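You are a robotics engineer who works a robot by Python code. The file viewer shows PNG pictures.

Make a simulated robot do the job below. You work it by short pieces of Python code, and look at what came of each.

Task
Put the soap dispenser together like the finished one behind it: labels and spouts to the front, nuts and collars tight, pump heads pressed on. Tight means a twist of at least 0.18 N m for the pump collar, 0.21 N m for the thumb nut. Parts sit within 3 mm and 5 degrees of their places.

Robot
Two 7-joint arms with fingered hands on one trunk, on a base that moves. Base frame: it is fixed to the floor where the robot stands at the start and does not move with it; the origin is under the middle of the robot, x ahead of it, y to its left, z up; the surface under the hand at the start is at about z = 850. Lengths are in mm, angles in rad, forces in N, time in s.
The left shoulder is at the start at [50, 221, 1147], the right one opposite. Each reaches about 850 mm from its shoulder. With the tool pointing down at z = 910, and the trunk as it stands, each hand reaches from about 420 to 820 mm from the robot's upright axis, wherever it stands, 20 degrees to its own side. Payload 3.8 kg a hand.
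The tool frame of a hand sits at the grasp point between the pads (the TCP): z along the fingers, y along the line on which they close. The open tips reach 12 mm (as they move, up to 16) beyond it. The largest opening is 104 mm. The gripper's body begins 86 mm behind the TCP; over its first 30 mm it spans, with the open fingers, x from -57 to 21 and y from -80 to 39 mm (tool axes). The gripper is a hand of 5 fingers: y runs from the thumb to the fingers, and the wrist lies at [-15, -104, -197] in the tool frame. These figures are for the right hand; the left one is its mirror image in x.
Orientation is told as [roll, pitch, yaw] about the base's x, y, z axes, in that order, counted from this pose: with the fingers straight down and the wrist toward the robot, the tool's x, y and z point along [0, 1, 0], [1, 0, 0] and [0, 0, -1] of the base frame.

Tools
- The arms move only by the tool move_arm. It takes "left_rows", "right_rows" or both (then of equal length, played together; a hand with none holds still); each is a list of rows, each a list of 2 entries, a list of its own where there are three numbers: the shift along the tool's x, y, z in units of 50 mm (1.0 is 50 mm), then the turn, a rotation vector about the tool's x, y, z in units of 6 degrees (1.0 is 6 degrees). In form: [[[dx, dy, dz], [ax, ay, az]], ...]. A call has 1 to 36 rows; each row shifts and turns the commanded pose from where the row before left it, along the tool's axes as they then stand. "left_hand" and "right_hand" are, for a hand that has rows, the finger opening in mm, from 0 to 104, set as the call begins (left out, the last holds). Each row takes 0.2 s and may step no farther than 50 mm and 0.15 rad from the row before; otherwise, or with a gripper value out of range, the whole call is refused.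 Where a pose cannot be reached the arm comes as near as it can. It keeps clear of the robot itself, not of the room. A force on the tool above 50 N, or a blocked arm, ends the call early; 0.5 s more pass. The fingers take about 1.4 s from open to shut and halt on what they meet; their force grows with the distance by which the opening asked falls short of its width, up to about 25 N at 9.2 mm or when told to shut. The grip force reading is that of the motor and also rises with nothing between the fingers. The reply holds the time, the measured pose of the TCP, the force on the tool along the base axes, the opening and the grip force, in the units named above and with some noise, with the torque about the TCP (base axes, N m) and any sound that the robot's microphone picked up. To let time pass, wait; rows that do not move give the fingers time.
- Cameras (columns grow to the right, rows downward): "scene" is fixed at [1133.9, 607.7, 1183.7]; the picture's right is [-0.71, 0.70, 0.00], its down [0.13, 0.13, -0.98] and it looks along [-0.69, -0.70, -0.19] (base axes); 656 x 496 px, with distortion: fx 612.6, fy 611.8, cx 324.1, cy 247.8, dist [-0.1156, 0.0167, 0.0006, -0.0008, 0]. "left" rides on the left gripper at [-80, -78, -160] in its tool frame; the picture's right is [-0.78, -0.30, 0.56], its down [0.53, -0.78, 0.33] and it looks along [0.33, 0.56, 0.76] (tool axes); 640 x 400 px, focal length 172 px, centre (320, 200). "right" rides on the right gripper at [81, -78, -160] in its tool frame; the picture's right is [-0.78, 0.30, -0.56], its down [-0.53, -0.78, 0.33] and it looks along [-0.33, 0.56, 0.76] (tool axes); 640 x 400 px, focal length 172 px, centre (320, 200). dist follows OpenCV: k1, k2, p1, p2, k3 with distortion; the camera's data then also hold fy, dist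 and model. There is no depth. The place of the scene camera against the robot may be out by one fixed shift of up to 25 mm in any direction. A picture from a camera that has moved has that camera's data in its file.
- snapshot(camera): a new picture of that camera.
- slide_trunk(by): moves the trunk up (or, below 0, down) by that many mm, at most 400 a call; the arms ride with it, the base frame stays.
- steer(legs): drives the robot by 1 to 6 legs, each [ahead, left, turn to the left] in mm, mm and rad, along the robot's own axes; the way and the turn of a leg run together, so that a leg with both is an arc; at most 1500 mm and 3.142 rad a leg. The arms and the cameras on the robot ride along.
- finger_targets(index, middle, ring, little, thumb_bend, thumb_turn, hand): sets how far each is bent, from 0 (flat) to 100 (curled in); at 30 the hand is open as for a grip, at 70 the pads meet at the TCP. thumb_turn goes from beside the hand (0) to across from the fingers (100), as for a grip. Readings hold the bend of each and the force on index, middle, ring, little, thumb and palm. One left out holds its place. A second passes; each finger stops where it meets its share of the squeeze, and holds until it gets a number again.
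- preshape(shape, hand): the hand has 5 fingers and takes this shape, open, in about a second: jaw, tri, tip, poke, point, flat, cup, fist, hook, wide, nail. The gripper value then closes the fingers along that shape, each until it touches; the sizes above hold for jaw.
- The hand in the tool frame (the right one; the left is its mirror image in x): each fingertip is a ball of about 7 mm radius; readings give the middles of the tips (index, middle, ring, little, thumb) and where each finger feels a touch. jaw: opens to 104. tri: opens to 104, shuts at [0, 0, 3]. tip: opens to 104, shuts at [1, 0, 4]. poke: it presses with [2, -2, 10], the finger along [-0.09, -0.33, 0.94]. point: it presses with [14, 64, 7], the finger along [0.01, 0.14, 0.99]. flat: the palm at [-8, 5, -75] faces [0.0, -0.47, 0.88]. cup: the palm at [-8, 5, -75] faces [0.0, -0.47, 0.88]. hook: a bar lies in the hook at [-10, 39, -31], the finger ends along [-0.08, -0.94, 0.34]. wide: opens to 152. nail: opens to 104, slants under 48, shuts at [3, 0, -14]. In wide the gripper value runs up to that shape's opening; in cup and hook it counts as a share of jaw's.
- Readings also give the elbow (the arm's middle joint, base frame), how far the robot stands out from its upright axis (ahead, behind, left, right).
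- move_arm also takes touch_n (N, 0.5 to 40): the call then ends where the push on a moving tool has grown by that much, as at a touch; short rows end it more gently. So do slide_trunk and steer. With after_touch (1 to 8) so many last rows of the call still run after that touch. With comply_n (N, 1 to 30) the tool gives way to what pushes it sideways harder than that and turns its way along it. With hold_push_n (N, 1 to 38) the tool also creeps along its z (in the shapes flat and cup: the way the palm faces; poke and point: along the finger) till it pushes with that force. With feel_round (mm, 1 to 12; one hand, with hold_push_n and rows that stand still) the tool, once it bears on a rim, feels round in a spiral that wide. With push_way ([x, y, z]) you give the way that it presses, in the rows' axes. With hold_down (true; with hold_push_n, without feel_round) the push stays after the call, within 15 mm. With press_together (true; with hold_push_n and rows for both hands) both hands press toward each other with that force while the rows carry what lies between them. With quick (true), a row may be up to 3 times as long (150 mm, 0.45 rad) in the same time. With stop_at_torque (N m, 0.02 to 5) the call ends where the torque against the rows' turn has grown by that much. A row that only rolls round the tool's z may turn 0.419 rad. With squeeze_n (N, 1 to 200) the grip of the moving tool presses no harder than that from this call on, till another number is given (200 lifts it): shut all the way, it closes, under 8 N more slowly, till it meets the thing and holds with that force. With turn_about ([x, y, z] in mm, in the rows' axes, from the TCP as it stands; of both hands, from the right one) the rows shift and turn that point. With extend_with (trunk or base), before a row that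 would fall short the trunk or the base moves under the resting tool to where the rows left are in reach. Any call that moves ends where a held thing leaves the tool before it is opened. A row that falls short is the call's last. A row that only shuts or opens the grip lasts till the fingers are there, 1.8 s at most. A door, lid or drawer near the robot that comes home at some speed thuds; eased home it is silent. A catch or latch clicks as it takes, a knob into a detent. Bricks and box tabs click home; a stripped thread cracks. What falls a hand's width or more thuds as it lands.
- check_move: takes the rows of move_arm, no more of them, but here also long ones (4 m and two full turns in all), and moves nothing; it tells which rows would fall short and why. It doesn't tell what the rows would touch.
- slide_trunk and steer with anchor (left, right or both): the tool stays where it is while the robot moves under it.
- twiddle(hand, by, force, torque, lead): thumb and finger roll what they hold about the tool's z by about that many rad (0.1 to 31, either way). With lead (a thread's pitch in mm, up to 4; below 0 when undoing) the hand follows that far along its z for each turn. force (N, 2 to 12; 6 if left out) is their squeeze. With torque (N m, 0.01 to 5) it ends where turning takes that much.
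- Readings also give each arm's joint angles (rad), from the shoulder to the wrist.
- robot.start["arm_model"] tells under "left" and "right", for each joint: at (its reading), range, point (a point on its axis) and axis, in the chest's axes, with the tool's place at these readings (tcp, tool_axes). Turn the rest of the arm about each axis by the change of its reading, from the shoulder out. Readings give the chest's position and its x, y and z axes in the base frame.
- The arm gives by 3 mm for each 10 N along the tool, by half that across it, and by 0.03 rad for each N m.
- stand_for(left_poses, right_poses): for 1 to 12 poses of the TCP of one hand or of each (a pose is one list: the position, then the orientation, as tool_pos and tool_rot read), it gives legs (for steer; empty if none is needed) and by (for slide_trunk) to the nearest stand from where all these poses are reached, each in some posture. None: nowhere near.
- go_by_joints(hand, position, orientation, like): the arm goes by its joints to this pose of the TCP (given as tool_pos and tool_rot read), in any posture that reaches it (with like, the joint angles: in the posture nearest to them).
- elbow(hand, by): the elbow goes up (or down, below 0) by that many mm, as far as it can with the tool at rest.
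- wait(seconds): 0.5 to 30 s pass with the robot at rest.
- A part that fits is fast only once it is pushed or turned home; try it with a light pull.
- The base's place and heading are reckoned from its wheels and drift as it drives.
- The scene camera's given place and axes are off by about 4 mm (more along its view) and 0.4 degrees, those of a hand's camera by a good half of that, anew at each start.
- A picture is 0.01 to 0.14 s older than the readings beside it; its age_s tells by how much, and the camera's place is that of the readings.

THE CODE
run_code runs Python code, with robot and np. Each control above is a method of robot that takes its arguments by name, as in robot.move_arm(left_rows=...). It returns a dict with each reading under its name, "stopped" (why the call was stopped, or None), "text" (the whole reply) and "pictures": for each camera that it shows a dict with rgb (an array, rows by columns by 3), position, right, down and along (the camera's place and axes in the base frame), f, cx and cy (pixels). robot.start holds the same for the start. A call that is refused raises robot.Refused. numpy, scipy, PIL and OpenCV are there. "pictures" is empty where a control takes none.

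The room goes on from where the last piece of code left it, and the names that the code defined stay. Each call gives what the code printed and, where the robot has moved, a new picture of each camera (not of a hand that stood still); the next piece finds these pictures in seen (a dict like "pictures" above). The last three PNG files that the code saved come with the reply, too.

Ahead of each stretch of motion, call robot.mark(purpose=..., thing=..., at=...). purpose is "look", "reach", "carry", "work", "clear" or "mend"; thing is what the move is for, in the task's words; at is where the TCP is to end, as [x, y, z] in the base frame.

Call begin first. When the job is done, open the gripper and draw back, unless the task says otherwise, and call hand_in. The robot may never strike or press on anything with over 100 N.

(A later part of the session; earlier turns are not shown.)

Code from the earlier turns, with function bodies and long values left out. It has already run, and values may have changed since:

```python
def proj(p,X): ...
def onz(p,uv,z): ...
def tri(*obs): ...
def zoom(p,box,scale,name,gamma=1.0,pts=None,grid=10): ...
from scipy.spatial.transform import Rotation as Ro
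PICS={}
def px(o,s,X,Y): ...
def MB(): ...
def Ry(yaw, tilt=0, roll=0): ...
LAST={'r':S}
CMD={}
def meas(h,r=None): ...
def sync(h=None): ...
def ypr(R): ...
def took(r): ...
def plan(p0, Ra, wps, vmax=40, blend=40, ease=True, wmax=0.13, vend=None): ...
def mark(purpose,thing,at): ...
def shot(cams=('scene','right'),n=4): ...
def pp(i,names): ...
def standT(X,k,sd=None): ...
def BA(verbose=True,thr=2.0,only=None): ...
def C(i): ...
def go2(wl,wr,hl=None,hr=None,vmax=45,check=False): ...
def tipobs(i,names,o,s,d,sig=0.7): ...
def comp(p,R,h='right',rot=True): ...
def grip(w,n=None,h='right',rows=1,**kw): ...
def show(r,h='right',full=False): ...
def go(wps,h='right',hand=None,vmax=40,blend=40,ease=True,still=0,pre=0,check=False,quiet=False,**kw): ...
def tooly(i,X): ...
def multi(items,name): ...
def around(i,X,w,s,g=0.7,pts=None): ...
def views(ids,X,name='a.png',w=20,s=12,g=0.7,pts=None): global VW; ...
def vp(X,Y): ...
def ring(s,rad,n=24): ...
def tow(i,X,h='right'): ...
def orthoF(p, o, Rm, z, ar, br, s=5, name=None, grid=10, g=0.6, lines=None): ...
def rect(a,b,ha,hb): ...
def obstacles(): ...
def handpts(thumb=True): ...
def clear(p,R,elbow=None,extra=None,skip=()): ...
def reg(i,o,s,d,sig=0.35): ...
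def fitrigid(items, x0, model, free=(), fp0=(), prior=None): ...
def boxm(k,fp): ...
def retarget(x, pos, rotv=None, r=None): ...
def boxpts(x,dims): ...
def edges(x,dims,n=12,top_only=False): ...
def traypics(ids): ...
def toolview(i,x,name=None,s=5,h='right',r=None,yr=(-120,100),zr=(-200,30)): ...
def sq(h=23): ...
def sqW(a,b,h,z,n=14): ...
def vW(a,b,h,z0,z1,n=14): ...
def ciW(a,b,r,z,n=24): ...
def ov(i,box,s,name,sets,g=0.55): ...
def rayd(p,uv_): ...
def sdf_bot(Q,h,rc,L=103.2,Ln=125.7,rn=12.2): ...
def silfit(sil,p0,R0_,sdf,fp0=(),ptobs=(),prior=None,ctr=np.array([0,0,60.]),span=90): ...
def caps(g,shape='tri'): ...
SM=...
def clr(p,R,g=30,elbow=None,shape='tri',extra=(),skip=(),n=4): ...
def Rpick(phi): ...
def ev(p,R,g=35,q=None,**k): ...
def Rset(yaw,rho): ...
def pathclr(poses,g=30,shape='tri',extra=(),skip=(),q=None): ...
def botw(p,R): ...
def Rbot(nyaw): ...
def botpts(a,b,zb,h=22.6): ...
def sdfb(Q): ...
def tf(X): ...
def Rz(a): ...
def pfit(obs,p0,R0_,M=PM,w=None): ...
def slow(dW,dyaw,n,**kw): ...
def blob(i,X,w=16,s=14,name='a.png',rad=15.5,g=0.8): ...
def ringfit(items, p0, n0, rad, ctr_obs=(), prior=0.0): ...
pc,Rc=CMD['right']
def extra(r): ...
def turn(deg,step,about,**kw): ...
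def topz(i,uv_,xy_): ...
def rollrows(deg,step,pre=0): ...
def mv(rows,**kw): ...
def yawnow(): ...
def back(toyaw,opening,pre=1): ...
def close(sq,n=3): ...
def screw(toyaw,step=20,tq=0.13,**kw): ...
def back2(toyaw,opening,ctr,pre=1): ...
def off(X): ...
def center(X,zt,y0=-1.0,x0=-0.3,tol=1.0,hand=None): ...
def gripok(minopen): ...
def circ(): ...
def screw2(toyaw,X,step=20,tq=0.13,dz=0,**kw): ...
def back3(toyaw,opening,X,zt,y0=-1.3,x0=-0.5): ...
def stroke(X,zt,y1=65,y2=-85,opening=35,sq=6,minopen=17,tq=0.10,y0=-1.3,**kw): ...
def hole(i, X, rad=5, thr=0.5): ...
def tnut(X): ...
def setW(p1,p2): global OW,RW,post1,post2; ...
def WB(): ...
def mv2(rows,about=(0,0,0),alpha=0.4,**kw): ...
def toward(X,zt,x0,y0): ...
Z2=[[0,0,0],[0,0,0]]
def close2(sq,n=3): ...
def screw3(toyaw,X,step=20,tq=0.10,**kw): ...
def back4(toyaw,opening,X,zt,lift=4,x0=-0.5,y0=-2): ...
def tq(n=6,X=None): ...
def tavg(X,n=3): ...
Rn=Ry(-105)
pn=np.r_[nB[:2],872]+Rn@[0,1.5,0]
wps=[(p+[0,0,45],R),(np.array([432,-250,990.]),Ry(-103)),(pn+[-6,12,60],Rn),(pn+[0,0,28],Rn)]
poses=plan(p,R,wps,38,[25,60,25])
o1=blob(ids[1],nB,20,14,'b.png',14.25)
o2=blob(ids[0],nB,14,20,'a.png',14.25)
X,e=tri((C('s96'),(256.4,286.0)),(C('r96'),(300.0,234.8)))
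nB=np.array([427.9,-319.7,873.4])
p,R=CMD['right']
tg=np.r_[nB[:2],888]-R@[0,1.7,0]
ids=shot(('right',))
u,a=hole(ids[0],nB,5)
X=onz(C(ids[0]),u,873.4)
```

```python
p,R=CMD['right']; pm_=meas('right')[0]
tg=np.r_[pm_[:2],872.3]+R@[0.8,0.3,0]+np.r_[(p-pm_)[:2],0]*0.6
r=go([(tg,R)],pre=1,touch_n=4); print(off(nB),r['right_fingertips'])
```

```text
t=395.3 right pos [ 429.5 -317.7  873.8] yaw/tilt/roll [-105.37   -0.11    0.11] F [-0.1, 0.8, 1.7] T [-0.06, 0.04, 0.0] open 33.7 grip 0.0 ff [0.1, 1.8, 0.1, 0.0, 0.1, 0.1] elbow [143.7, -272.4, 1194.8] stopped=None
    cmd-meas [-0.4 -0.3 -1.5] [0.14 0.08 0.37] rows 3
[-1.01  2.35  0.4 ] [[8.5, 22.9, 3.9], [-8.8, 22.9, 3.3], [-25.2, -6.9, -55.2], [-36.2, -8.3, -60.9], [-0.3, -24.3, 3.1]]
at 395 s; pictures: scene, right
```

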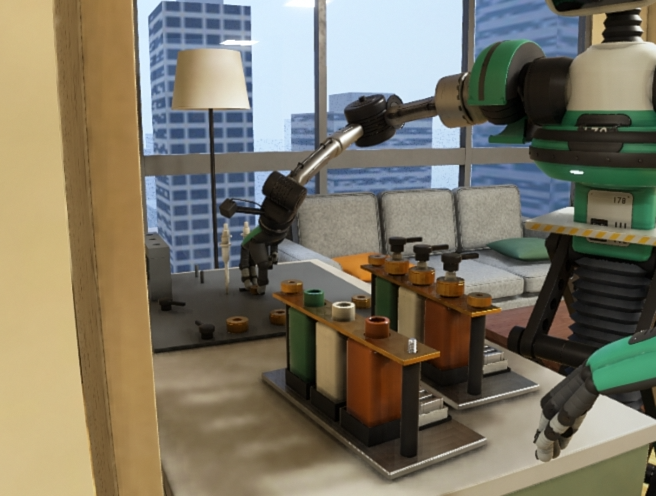

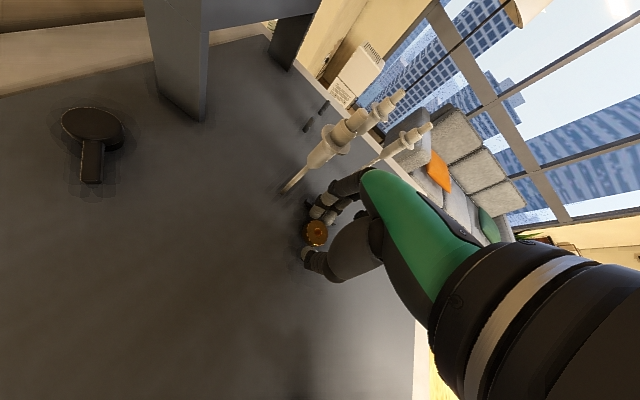

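```python
grip(0,14,rows=5); print(circ(),gripok(15))
ids=shot(); zoom(C(ids[1]),(292,207,340,255),14,'b.png',gamma=0.7); zoom(C(ids[0]),(235,265,275,305),16,'a.png',gamma=0.7)
```

```text
t=397.2 right pos [ 430.3 -316.3  873.7] yaw/tilt/roll [-105.31   -0.06    0.17] F [0.0, 0.2, -0.3] T [-0.01, 0.0, 0.0] open 18.6 grip 9.9 ff [4.7, 5.5, 0.1, 0.0, 9.3, 0.1] elbow [143.7, -272.4, 1194.8] stopped=None
    {'right_mean force': [0.05, -0.03, 0.35], 'right_touch': [[7.2, 12.3, 4.3], [-7.1, 14.6, 4.5], None, None, [-1.2, -12.8, 2.6]]}
    tips [[9.4, 16.5, 3.9], [-7.6, 17.7, 4.2], [-25.2, -5.7, -63.5], [-36.7, -5.5, -69.2], [-0.7, -17.7, 3.1]] q [0.791, 1.379, -1.148, 1.677, 0.841, -1.576, 2.244] chest [41.0, 227.5, 1250.9]
(array([-0.25,  0.76]), 18.464898051528376) True
pics ['s98', 'r98']
at 397 s; pictures: scene, right, b.png, a.png
```

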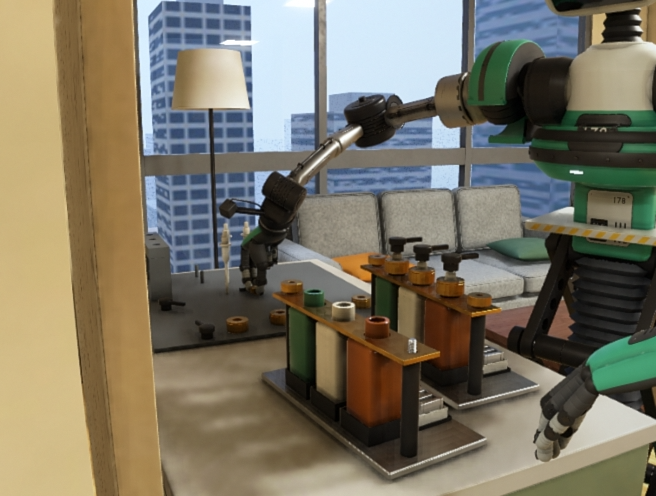

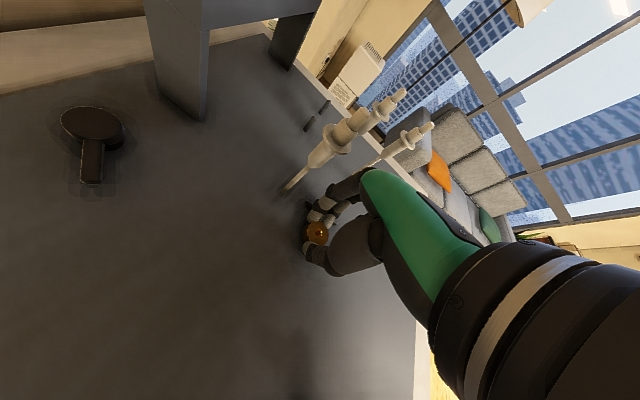

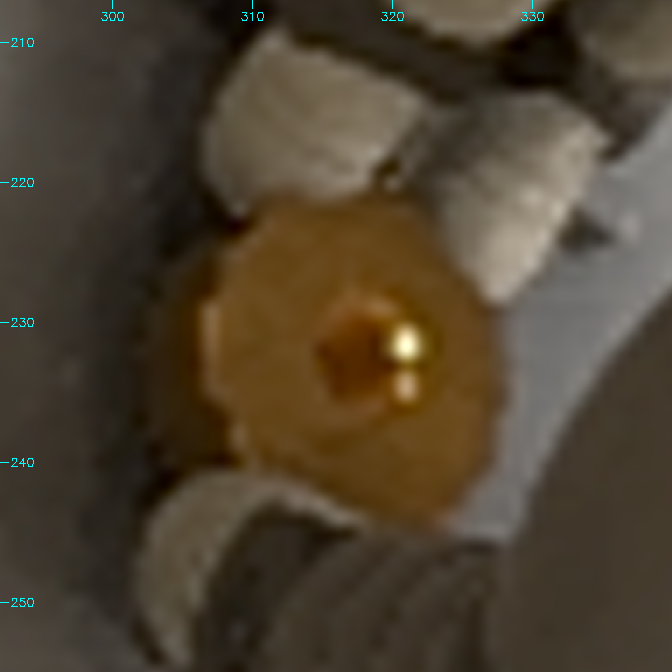

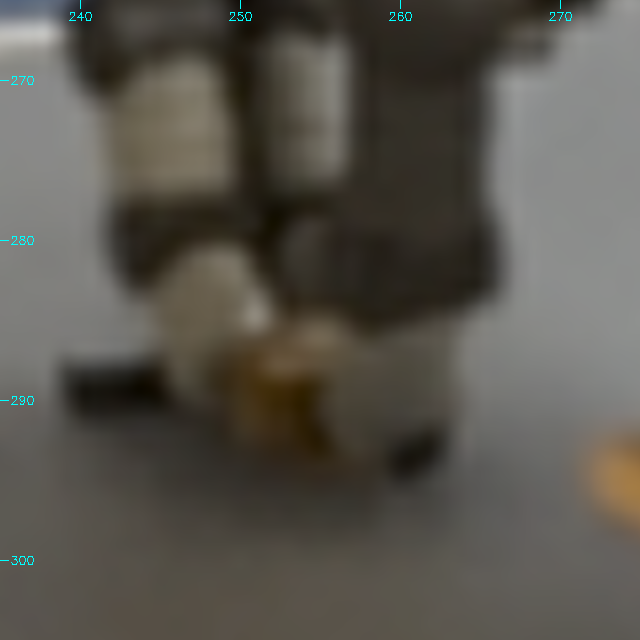

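```python
sync('right'); p,R=CMD['right']; SM.pop('nutB',None)
pm,Rm_=meas('right'); Xh=onz(C('r98'),(317.6,231.9),873.4); print(tf(Xh))
R2=Ry(58); h2=np.r_[post2[:2],1006]-R2@[-0.3,-0.5,0]
wps=[(p+[-4,8,45],R),(np.array([470,-220,1030.]),Ry(-80)),(np.array([670,170,1065.]),Ry(35)),(h2+[0,0,35],R2),(h2,R2)]
poses=go(wps,blend=[25,80,60,25],check=True); pathclr(poses,22,skip=('mat',))
```

```text
[-0.9  2.5  0.3]
27 every row is in reach
margin 0.24 [('pump1', 17), ('post2', 17), ('orangeN', 23), ('orange', 33), ('pump3', 50), ('pump2', 50), ('post1', 54)]
at 397 s; pictures: scene
```

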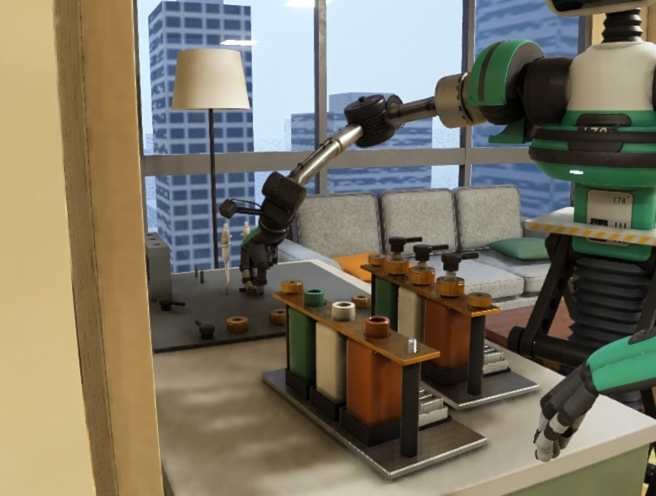

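```python
robot.mark(purpose='carry',thing='thumb nut',at=[float(post2[0]),float(post2[1]),990.])
r=go(wps,blend=[25,80,60,25]); print(circ(),gripok(15))
ids=shot(('scene','right','left')); zoom(C(ids[1]),(282,207,342,267),12,'b.png',gamma=0.7); zoom(C(ids[0]),(385,300,445,360),13,'a.png',gamma=0.7)
u=proj(C(ids[2]),post2+[0,0,12]); zoom(C(ids[2]),(int(u[0])-30,int(u[1])-30,int(u[0])+30,int(u[1])+30),12,'c.png',gamma=0.7)
```

```text
t=403.0 right pos [ 701.8  275.5 1003.4] yaw/tilt/roll [57.75  0.34  0.11] F [0.2, -0.3, -0.3] T [0.0, 0.02, -0.02] open 18.6 grip 13.7 ff [6.3, 7.8, 0.0, 0.0, 12.3, 0.0] elbow [365.6, 30.0, 1187.6] stopped=None
    cmd-meas [-1.3  0.7  2.6] [ 0.23 -0.28  0.25] rows 27
(array([-0.39,  0.26]), 17.888034919527318) True
pics ['s99', 'r99', 'l99']
at 403 s; pictures: scene, right, b.png, a.png, c.png
```

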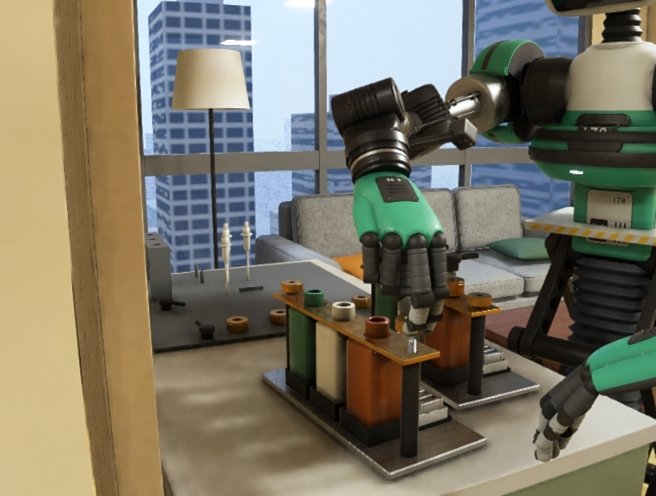

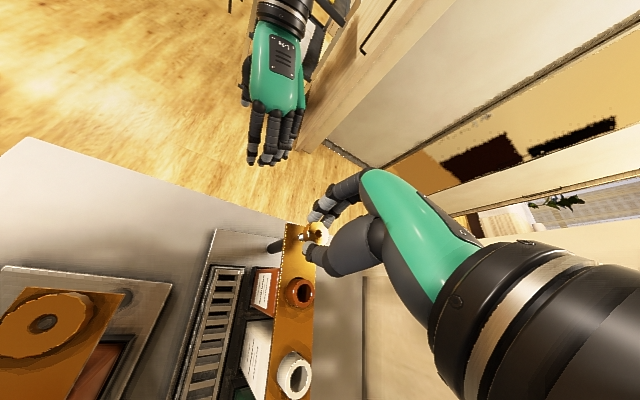

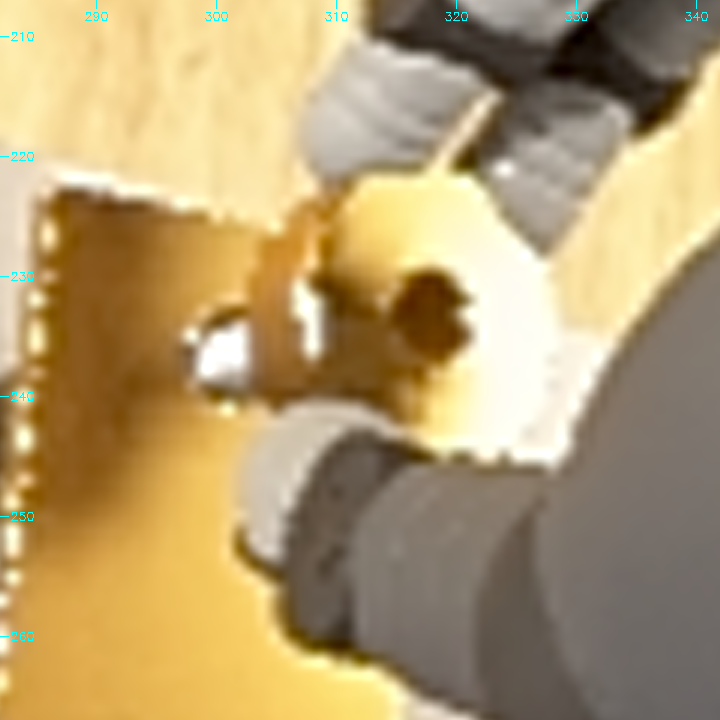

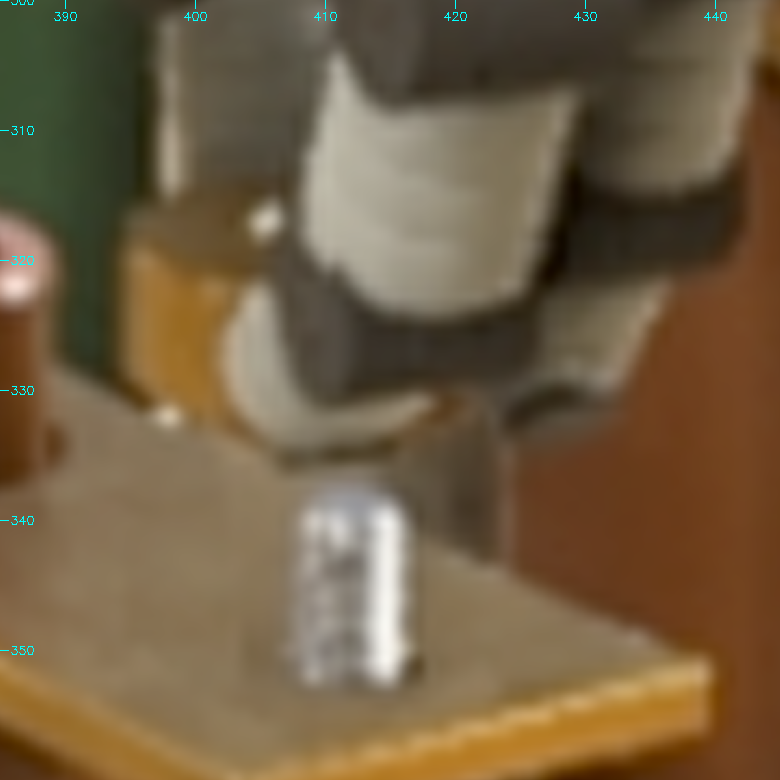

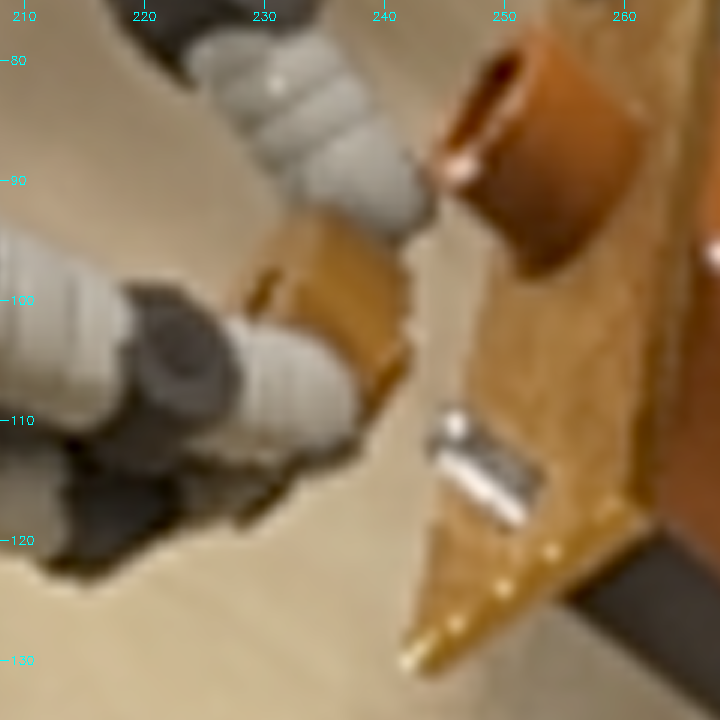

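```python
pm,Rm_=meas('right'); u=proj(C('l99'),post2+[0,0,12]); ol=(int(u[0])-30,int(u[1])-30); print(ol)
Xn,e=tri((C('r99'),(317.9,233.2)),(C('l99'),px(ol,12,264,293))); print('nut top',Xn,e,tf(Xn))
Xp,e=tri((C('s99'),(412.1,338.7)),(C('l99'),px(ol,12,447,433))); print('post top',Xp,e)
print('post base r',onz(C('r99'),(301.0,236.7),969.5), 'nut r',onz(C('r99'),(317.9,233.2),pm[2]+0.0))
ov('s99',(385,300,445,360),13,'a.png',[np.array([Xn+[14.25*np.cos(t),14.25*np.sin(t),dz] for t in np.linspace(0,6.28,40) for dz in (0,-11)]),np.array([Xp+[4*np.cos(t),4*np.sin(t),dz] for t in np.linspace(0,6.28,16) for dz in (0,-12)])],g=0.7)
ov('r99',(282,207,342,267),12,'b.png',[np.array([Xn+[14.25*np.cos(t),14.25*np.sin(t),dz] for t in np.linspace(0,6.28,40) for dz in (0,-11)]),np.array([Xp+[4*np.cos(t),4*np.sin(t),dz] for t in np.linspace(0,6.28,16) for dz in (0,-12)])],g=1.5)
```

```text
(208, 75)
nut top [ 703.3  272.5 1004.6] [0.5, 0.5] [-2.9 -1.7 -1.2]
post top [700.6 275.5 981.8] [0.2, 0.2]
post base r [701.81 274.8  969.5 ] nut r [ 704.71  272.81 1003.4 ]
at 403 s; pictures: a.png, b.png
```

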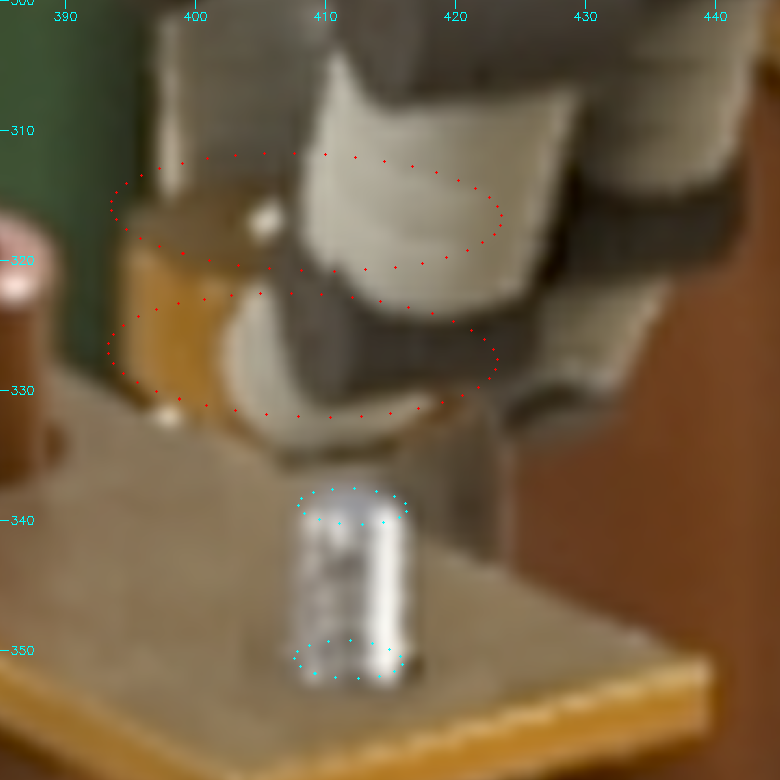

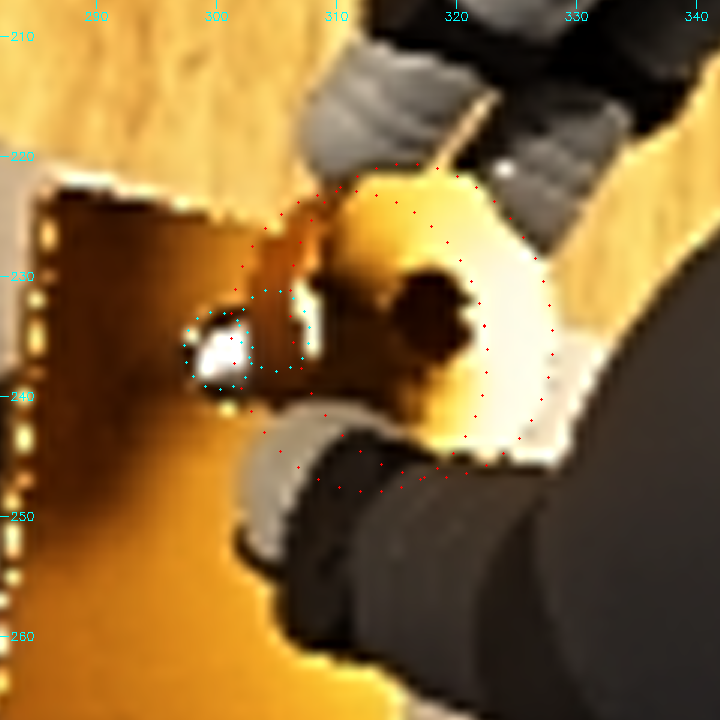

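```python
r=LAST['r']; print(r['pictures'].keys())
def camR(pc): return np.array([pc['right'],pc['down'],pc['along']],float).T
pc=r['pictures']['right']; pm,Rm_=meas('right'); 
CT=(Rm_.T@(np.array(pc['position'])-pm), Rm_.T@camR(pc)); print(CT)
def tcp_pic(i):
    pc=PICS[i]; R=camR(pc)@CT[1].T; U,_,V=np.linalg.svd(R); R=U@V; return np.array(pc['position'])-R@CT[0],R
for i in ['r98','r99','r95','r94']:
    p_,R_=tcp_pic(i); print(i,p_.round(1),ypr(R_),meas('right',PICS[i]['r'])[0])
```

```text
dict_keys([])
Traceback (most recent call last):
  File "code191", line 3, in <module>
    pc=r['pictures']['right']; pm,Rm_=meas('right');
       ~~~~~~~~~~~~~^^^^^^^^^
KeyError: 'right'
at 403 s; pictures: none, as the robot has not moved
```

```python
st=robot.start; pc=st['pictures']['right']; pm0,Rm0=meas('right',st)
CT=(Rm0.T@(np.array(pc['position'])-pm0), Rm0.T@camR(pc)); print(CT)
def tcp_pic(i):
    pc=PICS[i]; R=camR(pc)@CT[1].T; U,_,V=np.linalg.svd(R); R=U@V; return np.array(pc['position'])-R@CT[0],R
for i in ['r99','r98','r97','r96','r95','r94','r93','r92','r91','r90','r89']:
    p_,R_=tcp_pic(i); m=meas('right',PICS[i]['r']); print(i,p_.round(1),ypr(R_),(p_-m[0]).round(1),ypr(m[1]))
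```

```text
(array([  78.68,  -77.78, -159.12]), array([[-0.78, -0.53, -0.33],
       [ 0.3 , -0.78,  0.55],
       [-0.56,  0.33,  0.76]]))
r99 [ 699.5  274.6 1006.1] [57.8   0.23  0.08] [-2.3 -0.9  2.7] [57.75  0.34  0.11]
r98 [ 431.8 -318.3  872.9] [-105.31   -0.04    0.21] [ 1.5 -2.  -0.8] [-105.31   -0.06    0.17]
r97 [ 430.6 -317.9  890.6] [-105.19   -0.05    0.18] [ 2.1 -1.3  1.8] [-105.25   -0.      0.23]
r96 [ 423.8 -319.8  899.7] [-105.32    0.11   -0.21] [ 2.  -1.7  1.6] [-105.25    0.29   -0.29]
r95 [642.2  35.2 985. ] [45.3   0.03 -0.35] [-1.6  1.3  0.2] [45.09  0.11 -0.29]
r94 [645.1  30.2 984.3] [-85.23  -0.35  -0.05] [ 3.1 -0.6 -0.4] [-85.37  -0.4    0.11]
r93 [641.4  35.1 984.1] [65.27 -0.13  0.06] [-1.8 -0.2  0.1] [65.32 -0.06  0.17]
r92 [658.8  36.9 984.9] [65.38 -0.17  0.1 ] [-0.9  0.8  0.2] [65.49 -0.06  0.06]
r91 [661.7  31.2 984. ] [-84.85  -0.19   0.21] [ 3.3 -0.2  1.1] [-84.91  -0.23   0.23]
r90 [659.8  31.8 982.5] [-85.12  -0.05  -0.03] [ 1.   1.3 -0. ] [-85.2    0.    -0.17]
r89 [650.2  36.2 985.4] [65.2  -0.11 -0.05] [-2.1  0.5  0.7] [65.15 -0.11  0.06]
at 403 s; pictures: none, as the robot has not moved
```

```python
import time
t0=time.time(); P_=[]
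for k in range(12):
    q=robot.snapshot(camera='right')['pictures']['right']; P_.append(list(q['position'])+list(q['along']))
P_=np.array(P_); print(P_.round(3)); print(P_.mean(0),P_.std(0),time.time()-t0)
print(PICS['r99']['position'])
D=[]
for i in PICS:
    if i.startswith('r') and 'right_tool_pos' in PICS[i].get('r',{}):
        m=meas('right',PICS[i]['r']); D.append(m[1].T@(np.array(PICS[i]['position'])-m[0]))
D=np.array(D); print(len(D),np.median(D,0),D.mean(0),D.std(0))
```

```text
[[ 592.    251.1  1165.6     0.58    0.29   -0.76]
 [ 592.    251.1  1165.6     0.58    0.29   -0.76]
 [ 592.    251.1  1165.6     0.58    0.29   -0.76]
 [ 592.    251.1  1165.6     0.58    0.29   -0.76]
 [ 592.    251.1  1165.6     0.58    0.29   -0.76]
 [ 592.    251.1  1165.6     0.58    0.29   -0.76]
 [ 592.    251.1  1165.6     0.58    0.29   -0.76]
 [ 592.    251.1  1165.6     0.58    0.29   -0.76]
 [ 592.    251.1  1165.6     0.58    0.29   -0.76]
 [ 592.    251.1  1165.6     0.58    0.29   -0.76]
 [ 592.    251.1  1165.6     0.58    0.29   -0.76]
 [ 592.    251.1  1165.6     0.58    0.29   -0.76]]
[ 592.    251.1  1165.6     0.58    0.29   -0.76] [0. 0. 0. 0. 0. 0.] 5.565303802490234
[ 592.   251.1 1165.6]
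97 [  80.27  -77.98 -159.76] [  80.28  -77.96 -159.78] [0.85 0.98 0.85]
at 403 s; pictures: none, as the robot has not moved
```

```python
Rs=[];Ds=[]
for i in PICS:
    if i.startswith('r') and 'right_tool_pos' in PICS[i].get('r',{}):
        m=meas('right',PICS[i]['r']); Rs.append(m[1].T@camR(PICS[i]))
Rc=Ro.from_matrix(np.array(Rs)); Rmean=Rc.mean(); dev=(Rc*Rmean.inv()).as_rotvec(); print(np.degrees(dev.std(0)))
CT=[None,Rmean.as_matrix()]
for i in PICS:
    if i.startswith('r') and 'right_tool_pos' in PICS[i].get('r',{}):
        m=meas('right',PICS[i]['r']); R=camR(PICS[i])@CT[1].T; Ds.append(R.T@(np.array(PICS[i]['position'])-m[0]))
Ds=np.array(Ds); CT[0]=Ds.mean(0); print(CT[0],Ds.std(0))
def tcp_of(pc):
    R=camR(pc)@CT[1].T; U,_,V=np.linalg.svd(R); R=U@V; return np.array(pc['position'])-R@CT[0],R
def tcp_pic(i): return tcp_of(PICS[i])
def pose(): return tcp_of(robot.snapshot(camera='right')['pictures']['right'])
def tfp(X,i): p_,R_=tcp_pic(i); return (R_.T@(np.array(X)-p_)).round(1)
def off(X):
    p,R=pose(); return (R.T@(np.array(X,float)-p)).round(1)
for i in ['r99','r98','r97','r96','r95','r94','r93','r92','r91','r90','r89']:
    p_,R_=tcp_pic(i); m=meas('right',PICS[i]['r']); print(i,p_.round(1),ypr(R_),(p_-m[0]).round(1))
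print(CMD['right'][0],tfp(Xn,'r99'),tfp(Xh,'r98'))
```

```text
[0.08 0.08 0.08]
[  80.28  -77.96 -159.78] [0.82 0.96 0.85]
r99 [ 700.8  273.7 1005.3] [57.75  0.28  0.11] [-1.  -1.8  1.9]
r98 [ 430.3 -317.9  872.2] [-105.37    0.01    0.24] [-0.  -1.6 -1.5]
r97 [ 429.1 -317.5  889.8] [-105.24   -0.      0.21] [ 0.6 -0.9  1. ]
r96 [ 422.3 -319.3  899. ] [-105.37    0.16   -0.18] [ 0.5 -1.2  0.9]
r95 [643.3  34.1 984.3] [45.24  0.08 -0.32] [-0.5  0.2 -0.5]
r94 [643.5  30.  983.6] [-85.28  -0.31  -0.02] [ 1.5 -0.8 -1.1]
r93 [642.8  34.5 983.3] [65.22 -0.08  0.09] [-0.4 -0.8 -0.7]
r92 [660.2  36.2 984.1] [65.33 -0.12  0.13] [ 0.5  0.1 -0.6]
r91 [660.2  31.1 983.3] [-84.9   -0.14   0.24] [ 1.8 -0.3  0.4]
r90 [658.3  31.6 981.7] [-85.17  -0.01  -0.  ] [-0.5  1.1 -0.8]
r89 [651.6  35.5 984.6] [65.15 -0.07 -0.02] [-0.7 -0.2 -0.1]
[ 700.51  276.18 1006.  ] [-2.7  0.3  0.7] [-1.3  1.  -1.2]
at 403 s; pictures: none, as the robot has not moved
```

```python
_sync0=sync
def sync(h='right'):
    if h=='right': CMD['right']=pose()
    else: _sync0(h)
def mv2(rows,about=(0,0,0),alpha=0.5,**kw):
    p,R=CMD['right']; ab=np.array(about,float)
    for d,w in rows:
        P=p+R@ab+R@(np.array(d)*50); R=R@Ro.from_rotvec(np.radians(np.array(w)*6.)).as_matrix(); p=P-R@ab
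    if np.abs(ab).max()>0: kw['turn_about']=[float(v) for v in ab]
    rows=[[[float(v) for v in d],[float(v) for v in w]] for d,w in rows]
    took(robot.move_arm(right_rows=rows,**kw)); r=LAST['r']; pm_,Rm=pose()
    if r['stopped'] or kw.get('hold_push_n'): CMD['right']=(pm_,Rm)
    else: CMD['right']=(p+alpha*(pm_-p),R)
    show(r,'right'); print('    true',pm_.round(1),'err',(pm_-p).round(1))
    ex=[l for l in extra(r) if 'allow' not in l and 'mean force' not in l]
    if ex: print('   ',ex)
    return r
def shift(d,n=1,**kw):
    R=CMD['right'][1]; return mv2([[R.T@np.array(d,float)/50/n,[0,0,0]]]*n,**kw)
sync(); shift([-2.1,2.4,-5],2)
ids=shot(('scene','right','left')); zoom(C(ids[0]),(385,305,445,365),12,'a.png',gamma=0.7); zoom(C(ids[2]),(208,75,268,135),12,'c.png',gamma=0.7)
Xn2=Xn+tcp_pic(ids[1])[0]-tcp_pic('r99')[0]; print(Xn2)
ov(ids[0],(385,305,445,365),12,'a.png',[np.array([Xn2+[14.25*np.cos(t),14.25*np.sin(t),dz] for t in np.linspace(0,6.28,40) for dz in (0,-11)]),np.array([Xp+[4*np.cos(t),4*np.sin(t),dz] for t in np.linspace(0,6.28,16) for dz in (0,-12)])],g=0.7)
ov(ids[2],(208,75,268,135),12,'c.png',[np.array([Xn2+[14.25*np.cos(t),14.25*np.sin(t),dz] for t in np.linspace(0,6.28,40) for dz in (0,-11)]),np.array([Xp+[4*np.cos(t),4*np.sin(t),dz] for t in np.linspace(0,6.28,16) for dz in (0,-12)])],g=0.7)
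```

```text
t=403.7 right pos [700.  278.7 998.4] yaw/tilt/roll [57.58  0.23  0.06] F [-0.4, -0.1, -0.4] T [0.01, 0.01, 0.02] open 18.6 grip 13.9 ff [6.4, 7.8, 0.1, 0.0, 12.2, 0.0] elbow [364.8, 28.3, 1186.1] stopped=None
    true [699.1 278.  998.9] err [ 0.4  1.9 -1.4]
pics ['s100', 'r100', 'l100']
[701.58 276.81 998.22]
at 404 s; pictures: scene, right, a.png, c.png
```

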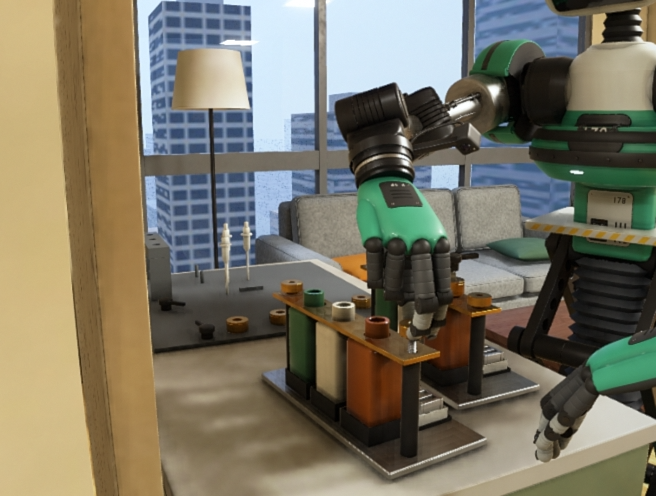

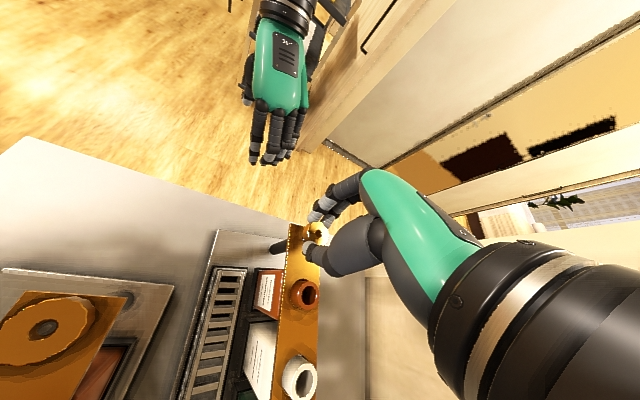

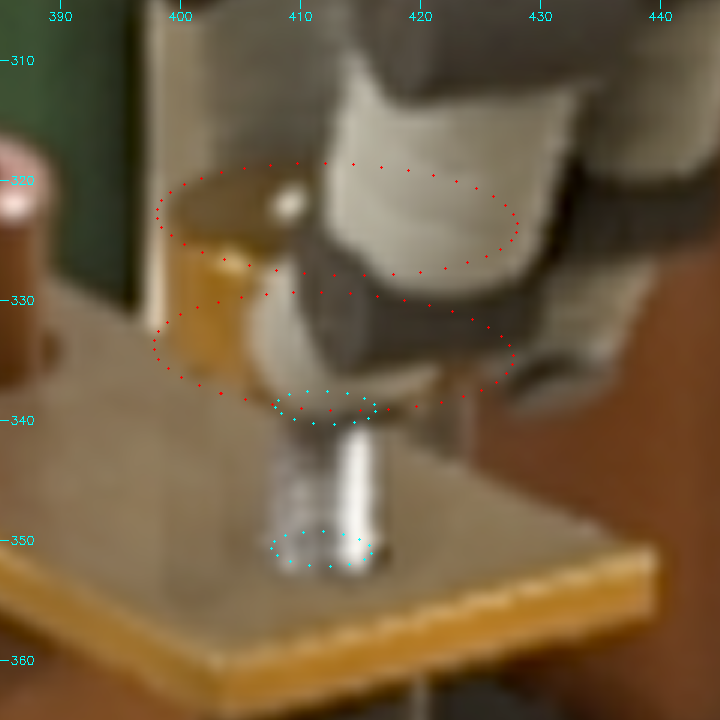

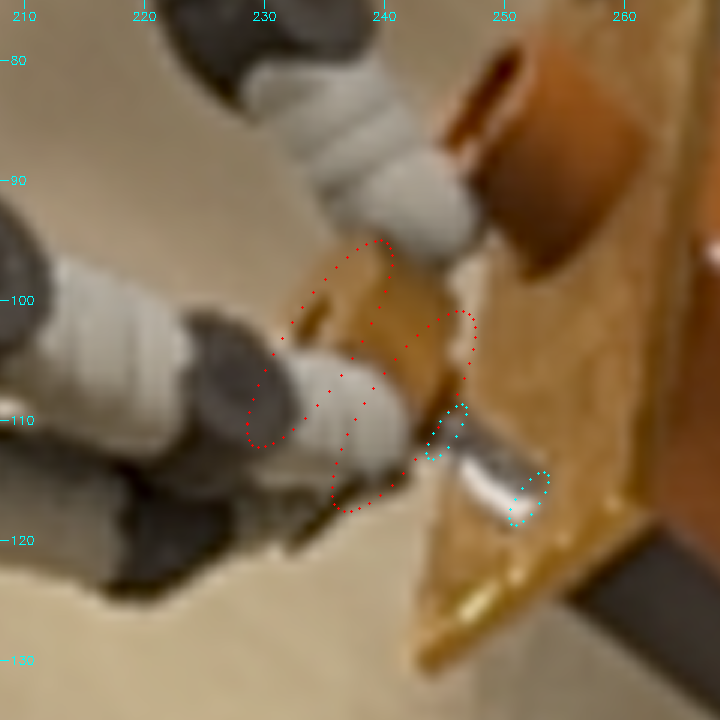

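```python
for v in [322.5,323.5]:
    print(tri((C('s100'),(413.5,v)),(C('l100'),(234.2,101.8))))
print(tri((C('s99'),(409.3,317.6)),(C('l99'),px((208,75),12,264,293))))
print(Xp, PICS['l99']['position'],PICS['l100']['position'])
```

```text
(array([700.2, 276.1, 999.1]), [0.6, 0.6])
(array([700.3, 276.2, 998.6]), [1.1, 1.1])
(array([ 702.8,  273. , 1003.8]), [0.6, 0.6])
[700.6 275.5 981.8] [ 575.4  544.  1070.2] [ 575.3  544.4 1070.1]
at 404 s; pictures: none, as the robot has not moved
```

```python
r=mv2([Z2]*3,hold_push_n=6,feel_round=3); print(circ())
ids=shot(('scene','right','left')); zoom(C(ids[0]),(385,310,445,370),12,'a.png',gamma=0.7); zoom(C(ids[2]),(213,80,273,140),12,'c.png',gamma=0.7)
```

```text
t=421.5 right pos [697.4 276.7 988.6] yaw/tilt/roll [57.64 -0.52  0.  ] F [-0.5, 1.3, 5.5] T [0.01, 0.0, -0.05] open 20.8 grip 13.8 ff [7.0, 9.0, 0.1, 0.0, 13.8, 0.0] elbow [361.5, 22.3, 1176.8] stopped=None
    {'right_mean force': [-1.12, -0.46, 3.48]}
    true [696.8 276.6 987.8] err [ -2.1  -0.4 -11.8]
    ['the right tool went since the first touch: [-1.6, -0.5, -1.3]']
(array([-1.68,  1.19]), 17.647254065669085)
pics ['s101', 'r101', 'l101']
at 422 s; pictures: scene, right, a.png, c.png
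```

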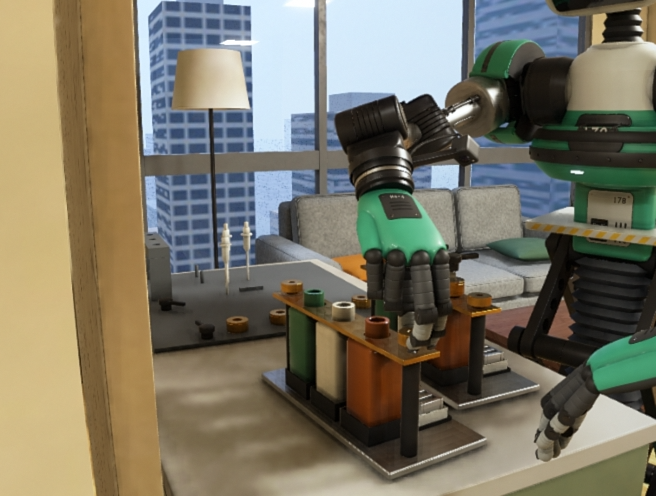

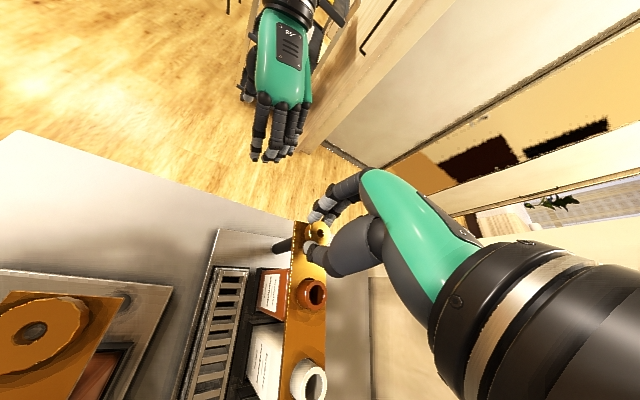

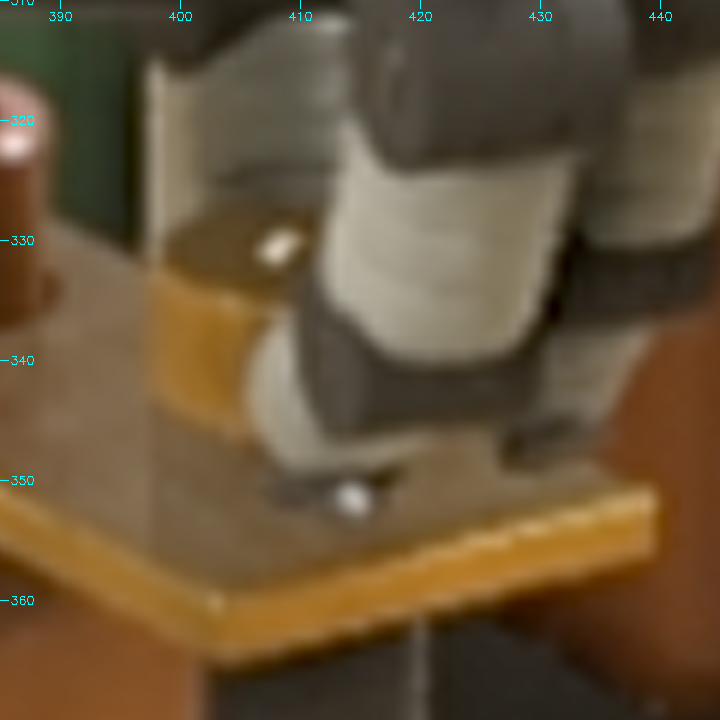

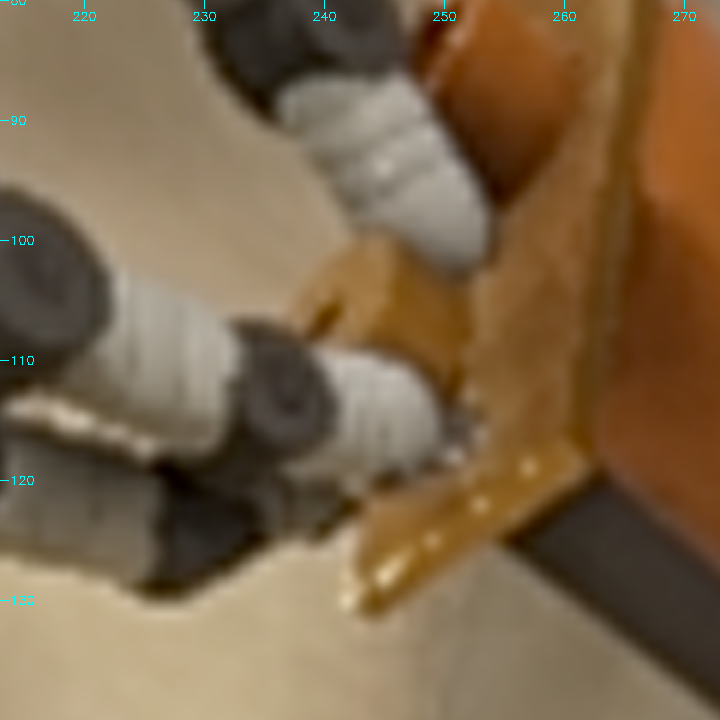

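```python
print(tri((C('s101'),(412.4,331.5)),(C('l101'),(240,106.8))))
for deg in [90,105,120,135]:
    t=robot.check_move(right_rows=rollrows(deg,8))['text']; print(deg,t.split('\nright fingertips')[0][:400])
```

```text
(array([700.5, 275.4, 989.7]), [0.4, 0.4])
90 every row is in reach
105 right hand would fall short: row 15 (row 15: joint 2 at its end (1 is at the shoulder); short by 1.0 mm and 0.052 rad; the last pose is in reach with the trunk moved by -50.0 mm; with extend_with the robot looks for a place from which the rows are in reach)
120 right hand would fall short: row 14, 15, 16 (row 14: joint 2 at its end (1 is at the shoulder); short by 1.0 mm and 0.122 rad; the last pose is in reach with the trunk moved by -200.0 mm; with extend_with the robot looks for a place from which the rows are in reach)
135 right hand would fall short: row 14, 15, 16, 17, 18 (row 14: joint 2 at its end (1 is at the shoulder); short by 1.0 mm and 0.14 rad; no clear posture reaches the last pose from here; it does with the base 100.0 mm ahead and 0.0 to the left and the trunk moved by -150.0; with extend_with the robot looks for a place from which the rows are in reach)
at 422 s; pictures: scene
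```

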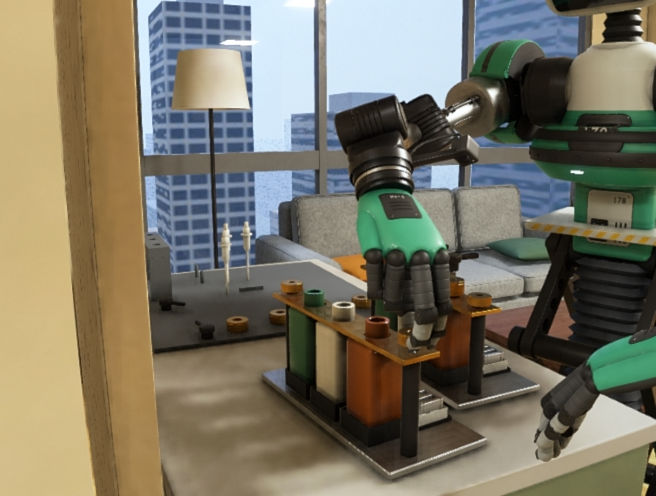

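```python
NUT=np.array([700.6,275.5,989.6])
robot.mark(purpose='work',thing='thumb nut',at=[700,275,987])
r=mv2(rollrows(yawnow()+27,14),about=(-2.8,1.0,0),hold_push_n=3,stop_at_torque=0.2); print(circ(),tnut(NUT))
ids=shot(('scene','right')); zoom(C(ids[0]),(385,310,445,370),12,'a.png',gamma=0.7); zoom(C(ids[1]),(292,207,340,255),14,'b.png',gamma=0.7)
```

```text
t=423.7 right pos [701.4 278.5 987.4] yaw/tilt/roll [-26.87   0.17   0.52] F [4.1, 2.0, 2.2] T [-0.04, -0.03, 0.04] open 19.9 grip 14.6 ff [8.0, 8.8, 0.1, 0.0, 12.2, 0.1] elbow [352.6, 92.6, 1187.8] stopped=None
    true [701.7 278.8 988.8] err [ 1.7 -0.1  0.9]
(array([-2.47,  1.11]), 18.204231072223312) 0.029
pics ['s102', 'r102']
at 424 s; pictures: scene, right, a.png, b.png
```

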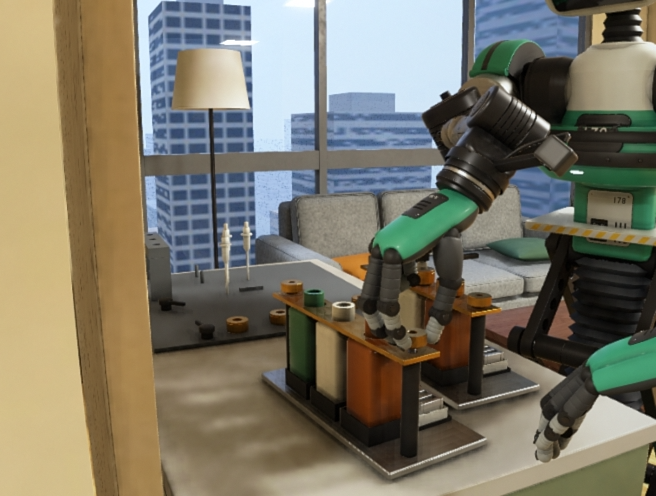

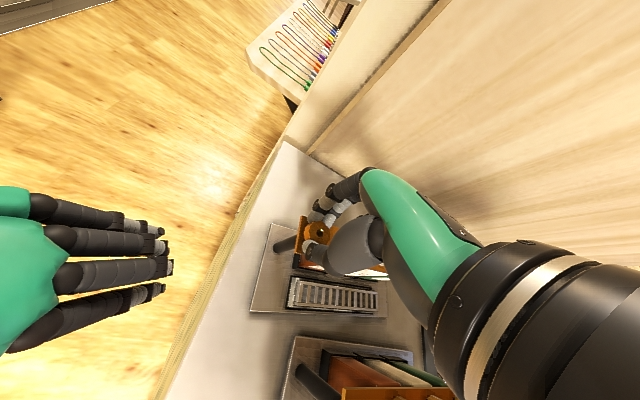

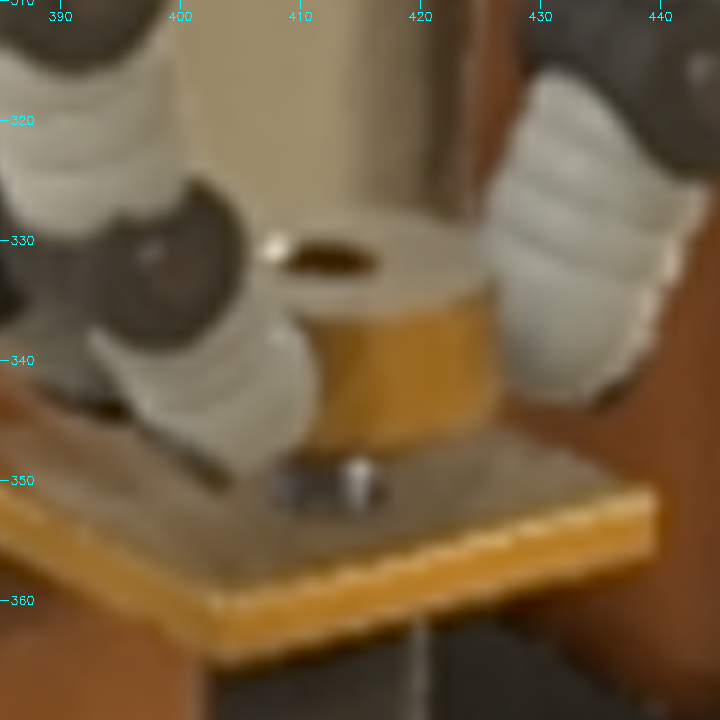

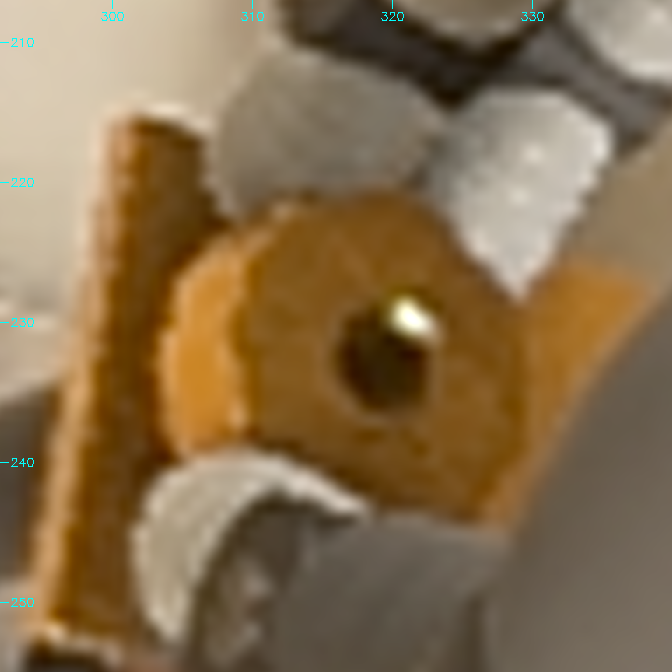

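```python
took(robot.preshape(shape='tip',hand='right')); sync(); print(CMD['right'][0],meas('right')[0])
CMD['right']=((CMD['right'][0]+meas('right')[0])/2,CMD['right'][1])
d=toward(NUT,989.0,1.0,0.0); print(d)
mv2([[d/50,[0,0,-1.0]],[[0,0,0],[0,0,-1.0]]],about=(1,0,0),right_hand=36)
ids=shot(('scene','right')); u,a=hole(ids[1],NUT,5); X=onz(C(ids[1]),u,989.4); print(X,tfp(X,ids[1]),LAST['r']['right_fingertips'])
zoom(C(ids[0]),(375,300,455,370),9,'a.png',gamma=0.7); zoom(C(ids[1]),(286,201,346,261),11,'b.png',gamma=0.7)
```

```text
[698.62 278.23 988.01] [699.8 278.4 988.2]
[-2.86  2.52 -0.91]
t=425.8 right pos [702.4 275.1 987.7] yaw/tilt/roll [-15.07  -0.11   0.23] F [-0.2, -0.1, -0.3] T [-0.01, 0.01, -0.01] open 49.7 grip 0.1 ff [0.0, 0.0, 0.0, 0.0, 0.1, 0.0] elbow [361.5, 54.7, 1188.1] stopped=None
    true [701.8 274.8 987.3] err [ 1.4  0.3 -1.7]
pics ['s103', 'r103']
[700.88 275.8  989.4 ] [ 1.6 -1.9 -2.6] [[0.7, 26.7, 3.9], [-8.8, -4.3, -47.0], [-24.9, -7.5, -55.9], [-35.7, -8.0, -62.3], [-0.8, -36.8, 3.2]]
at 426 s; pictures: scene, right, a.png, b.png
```

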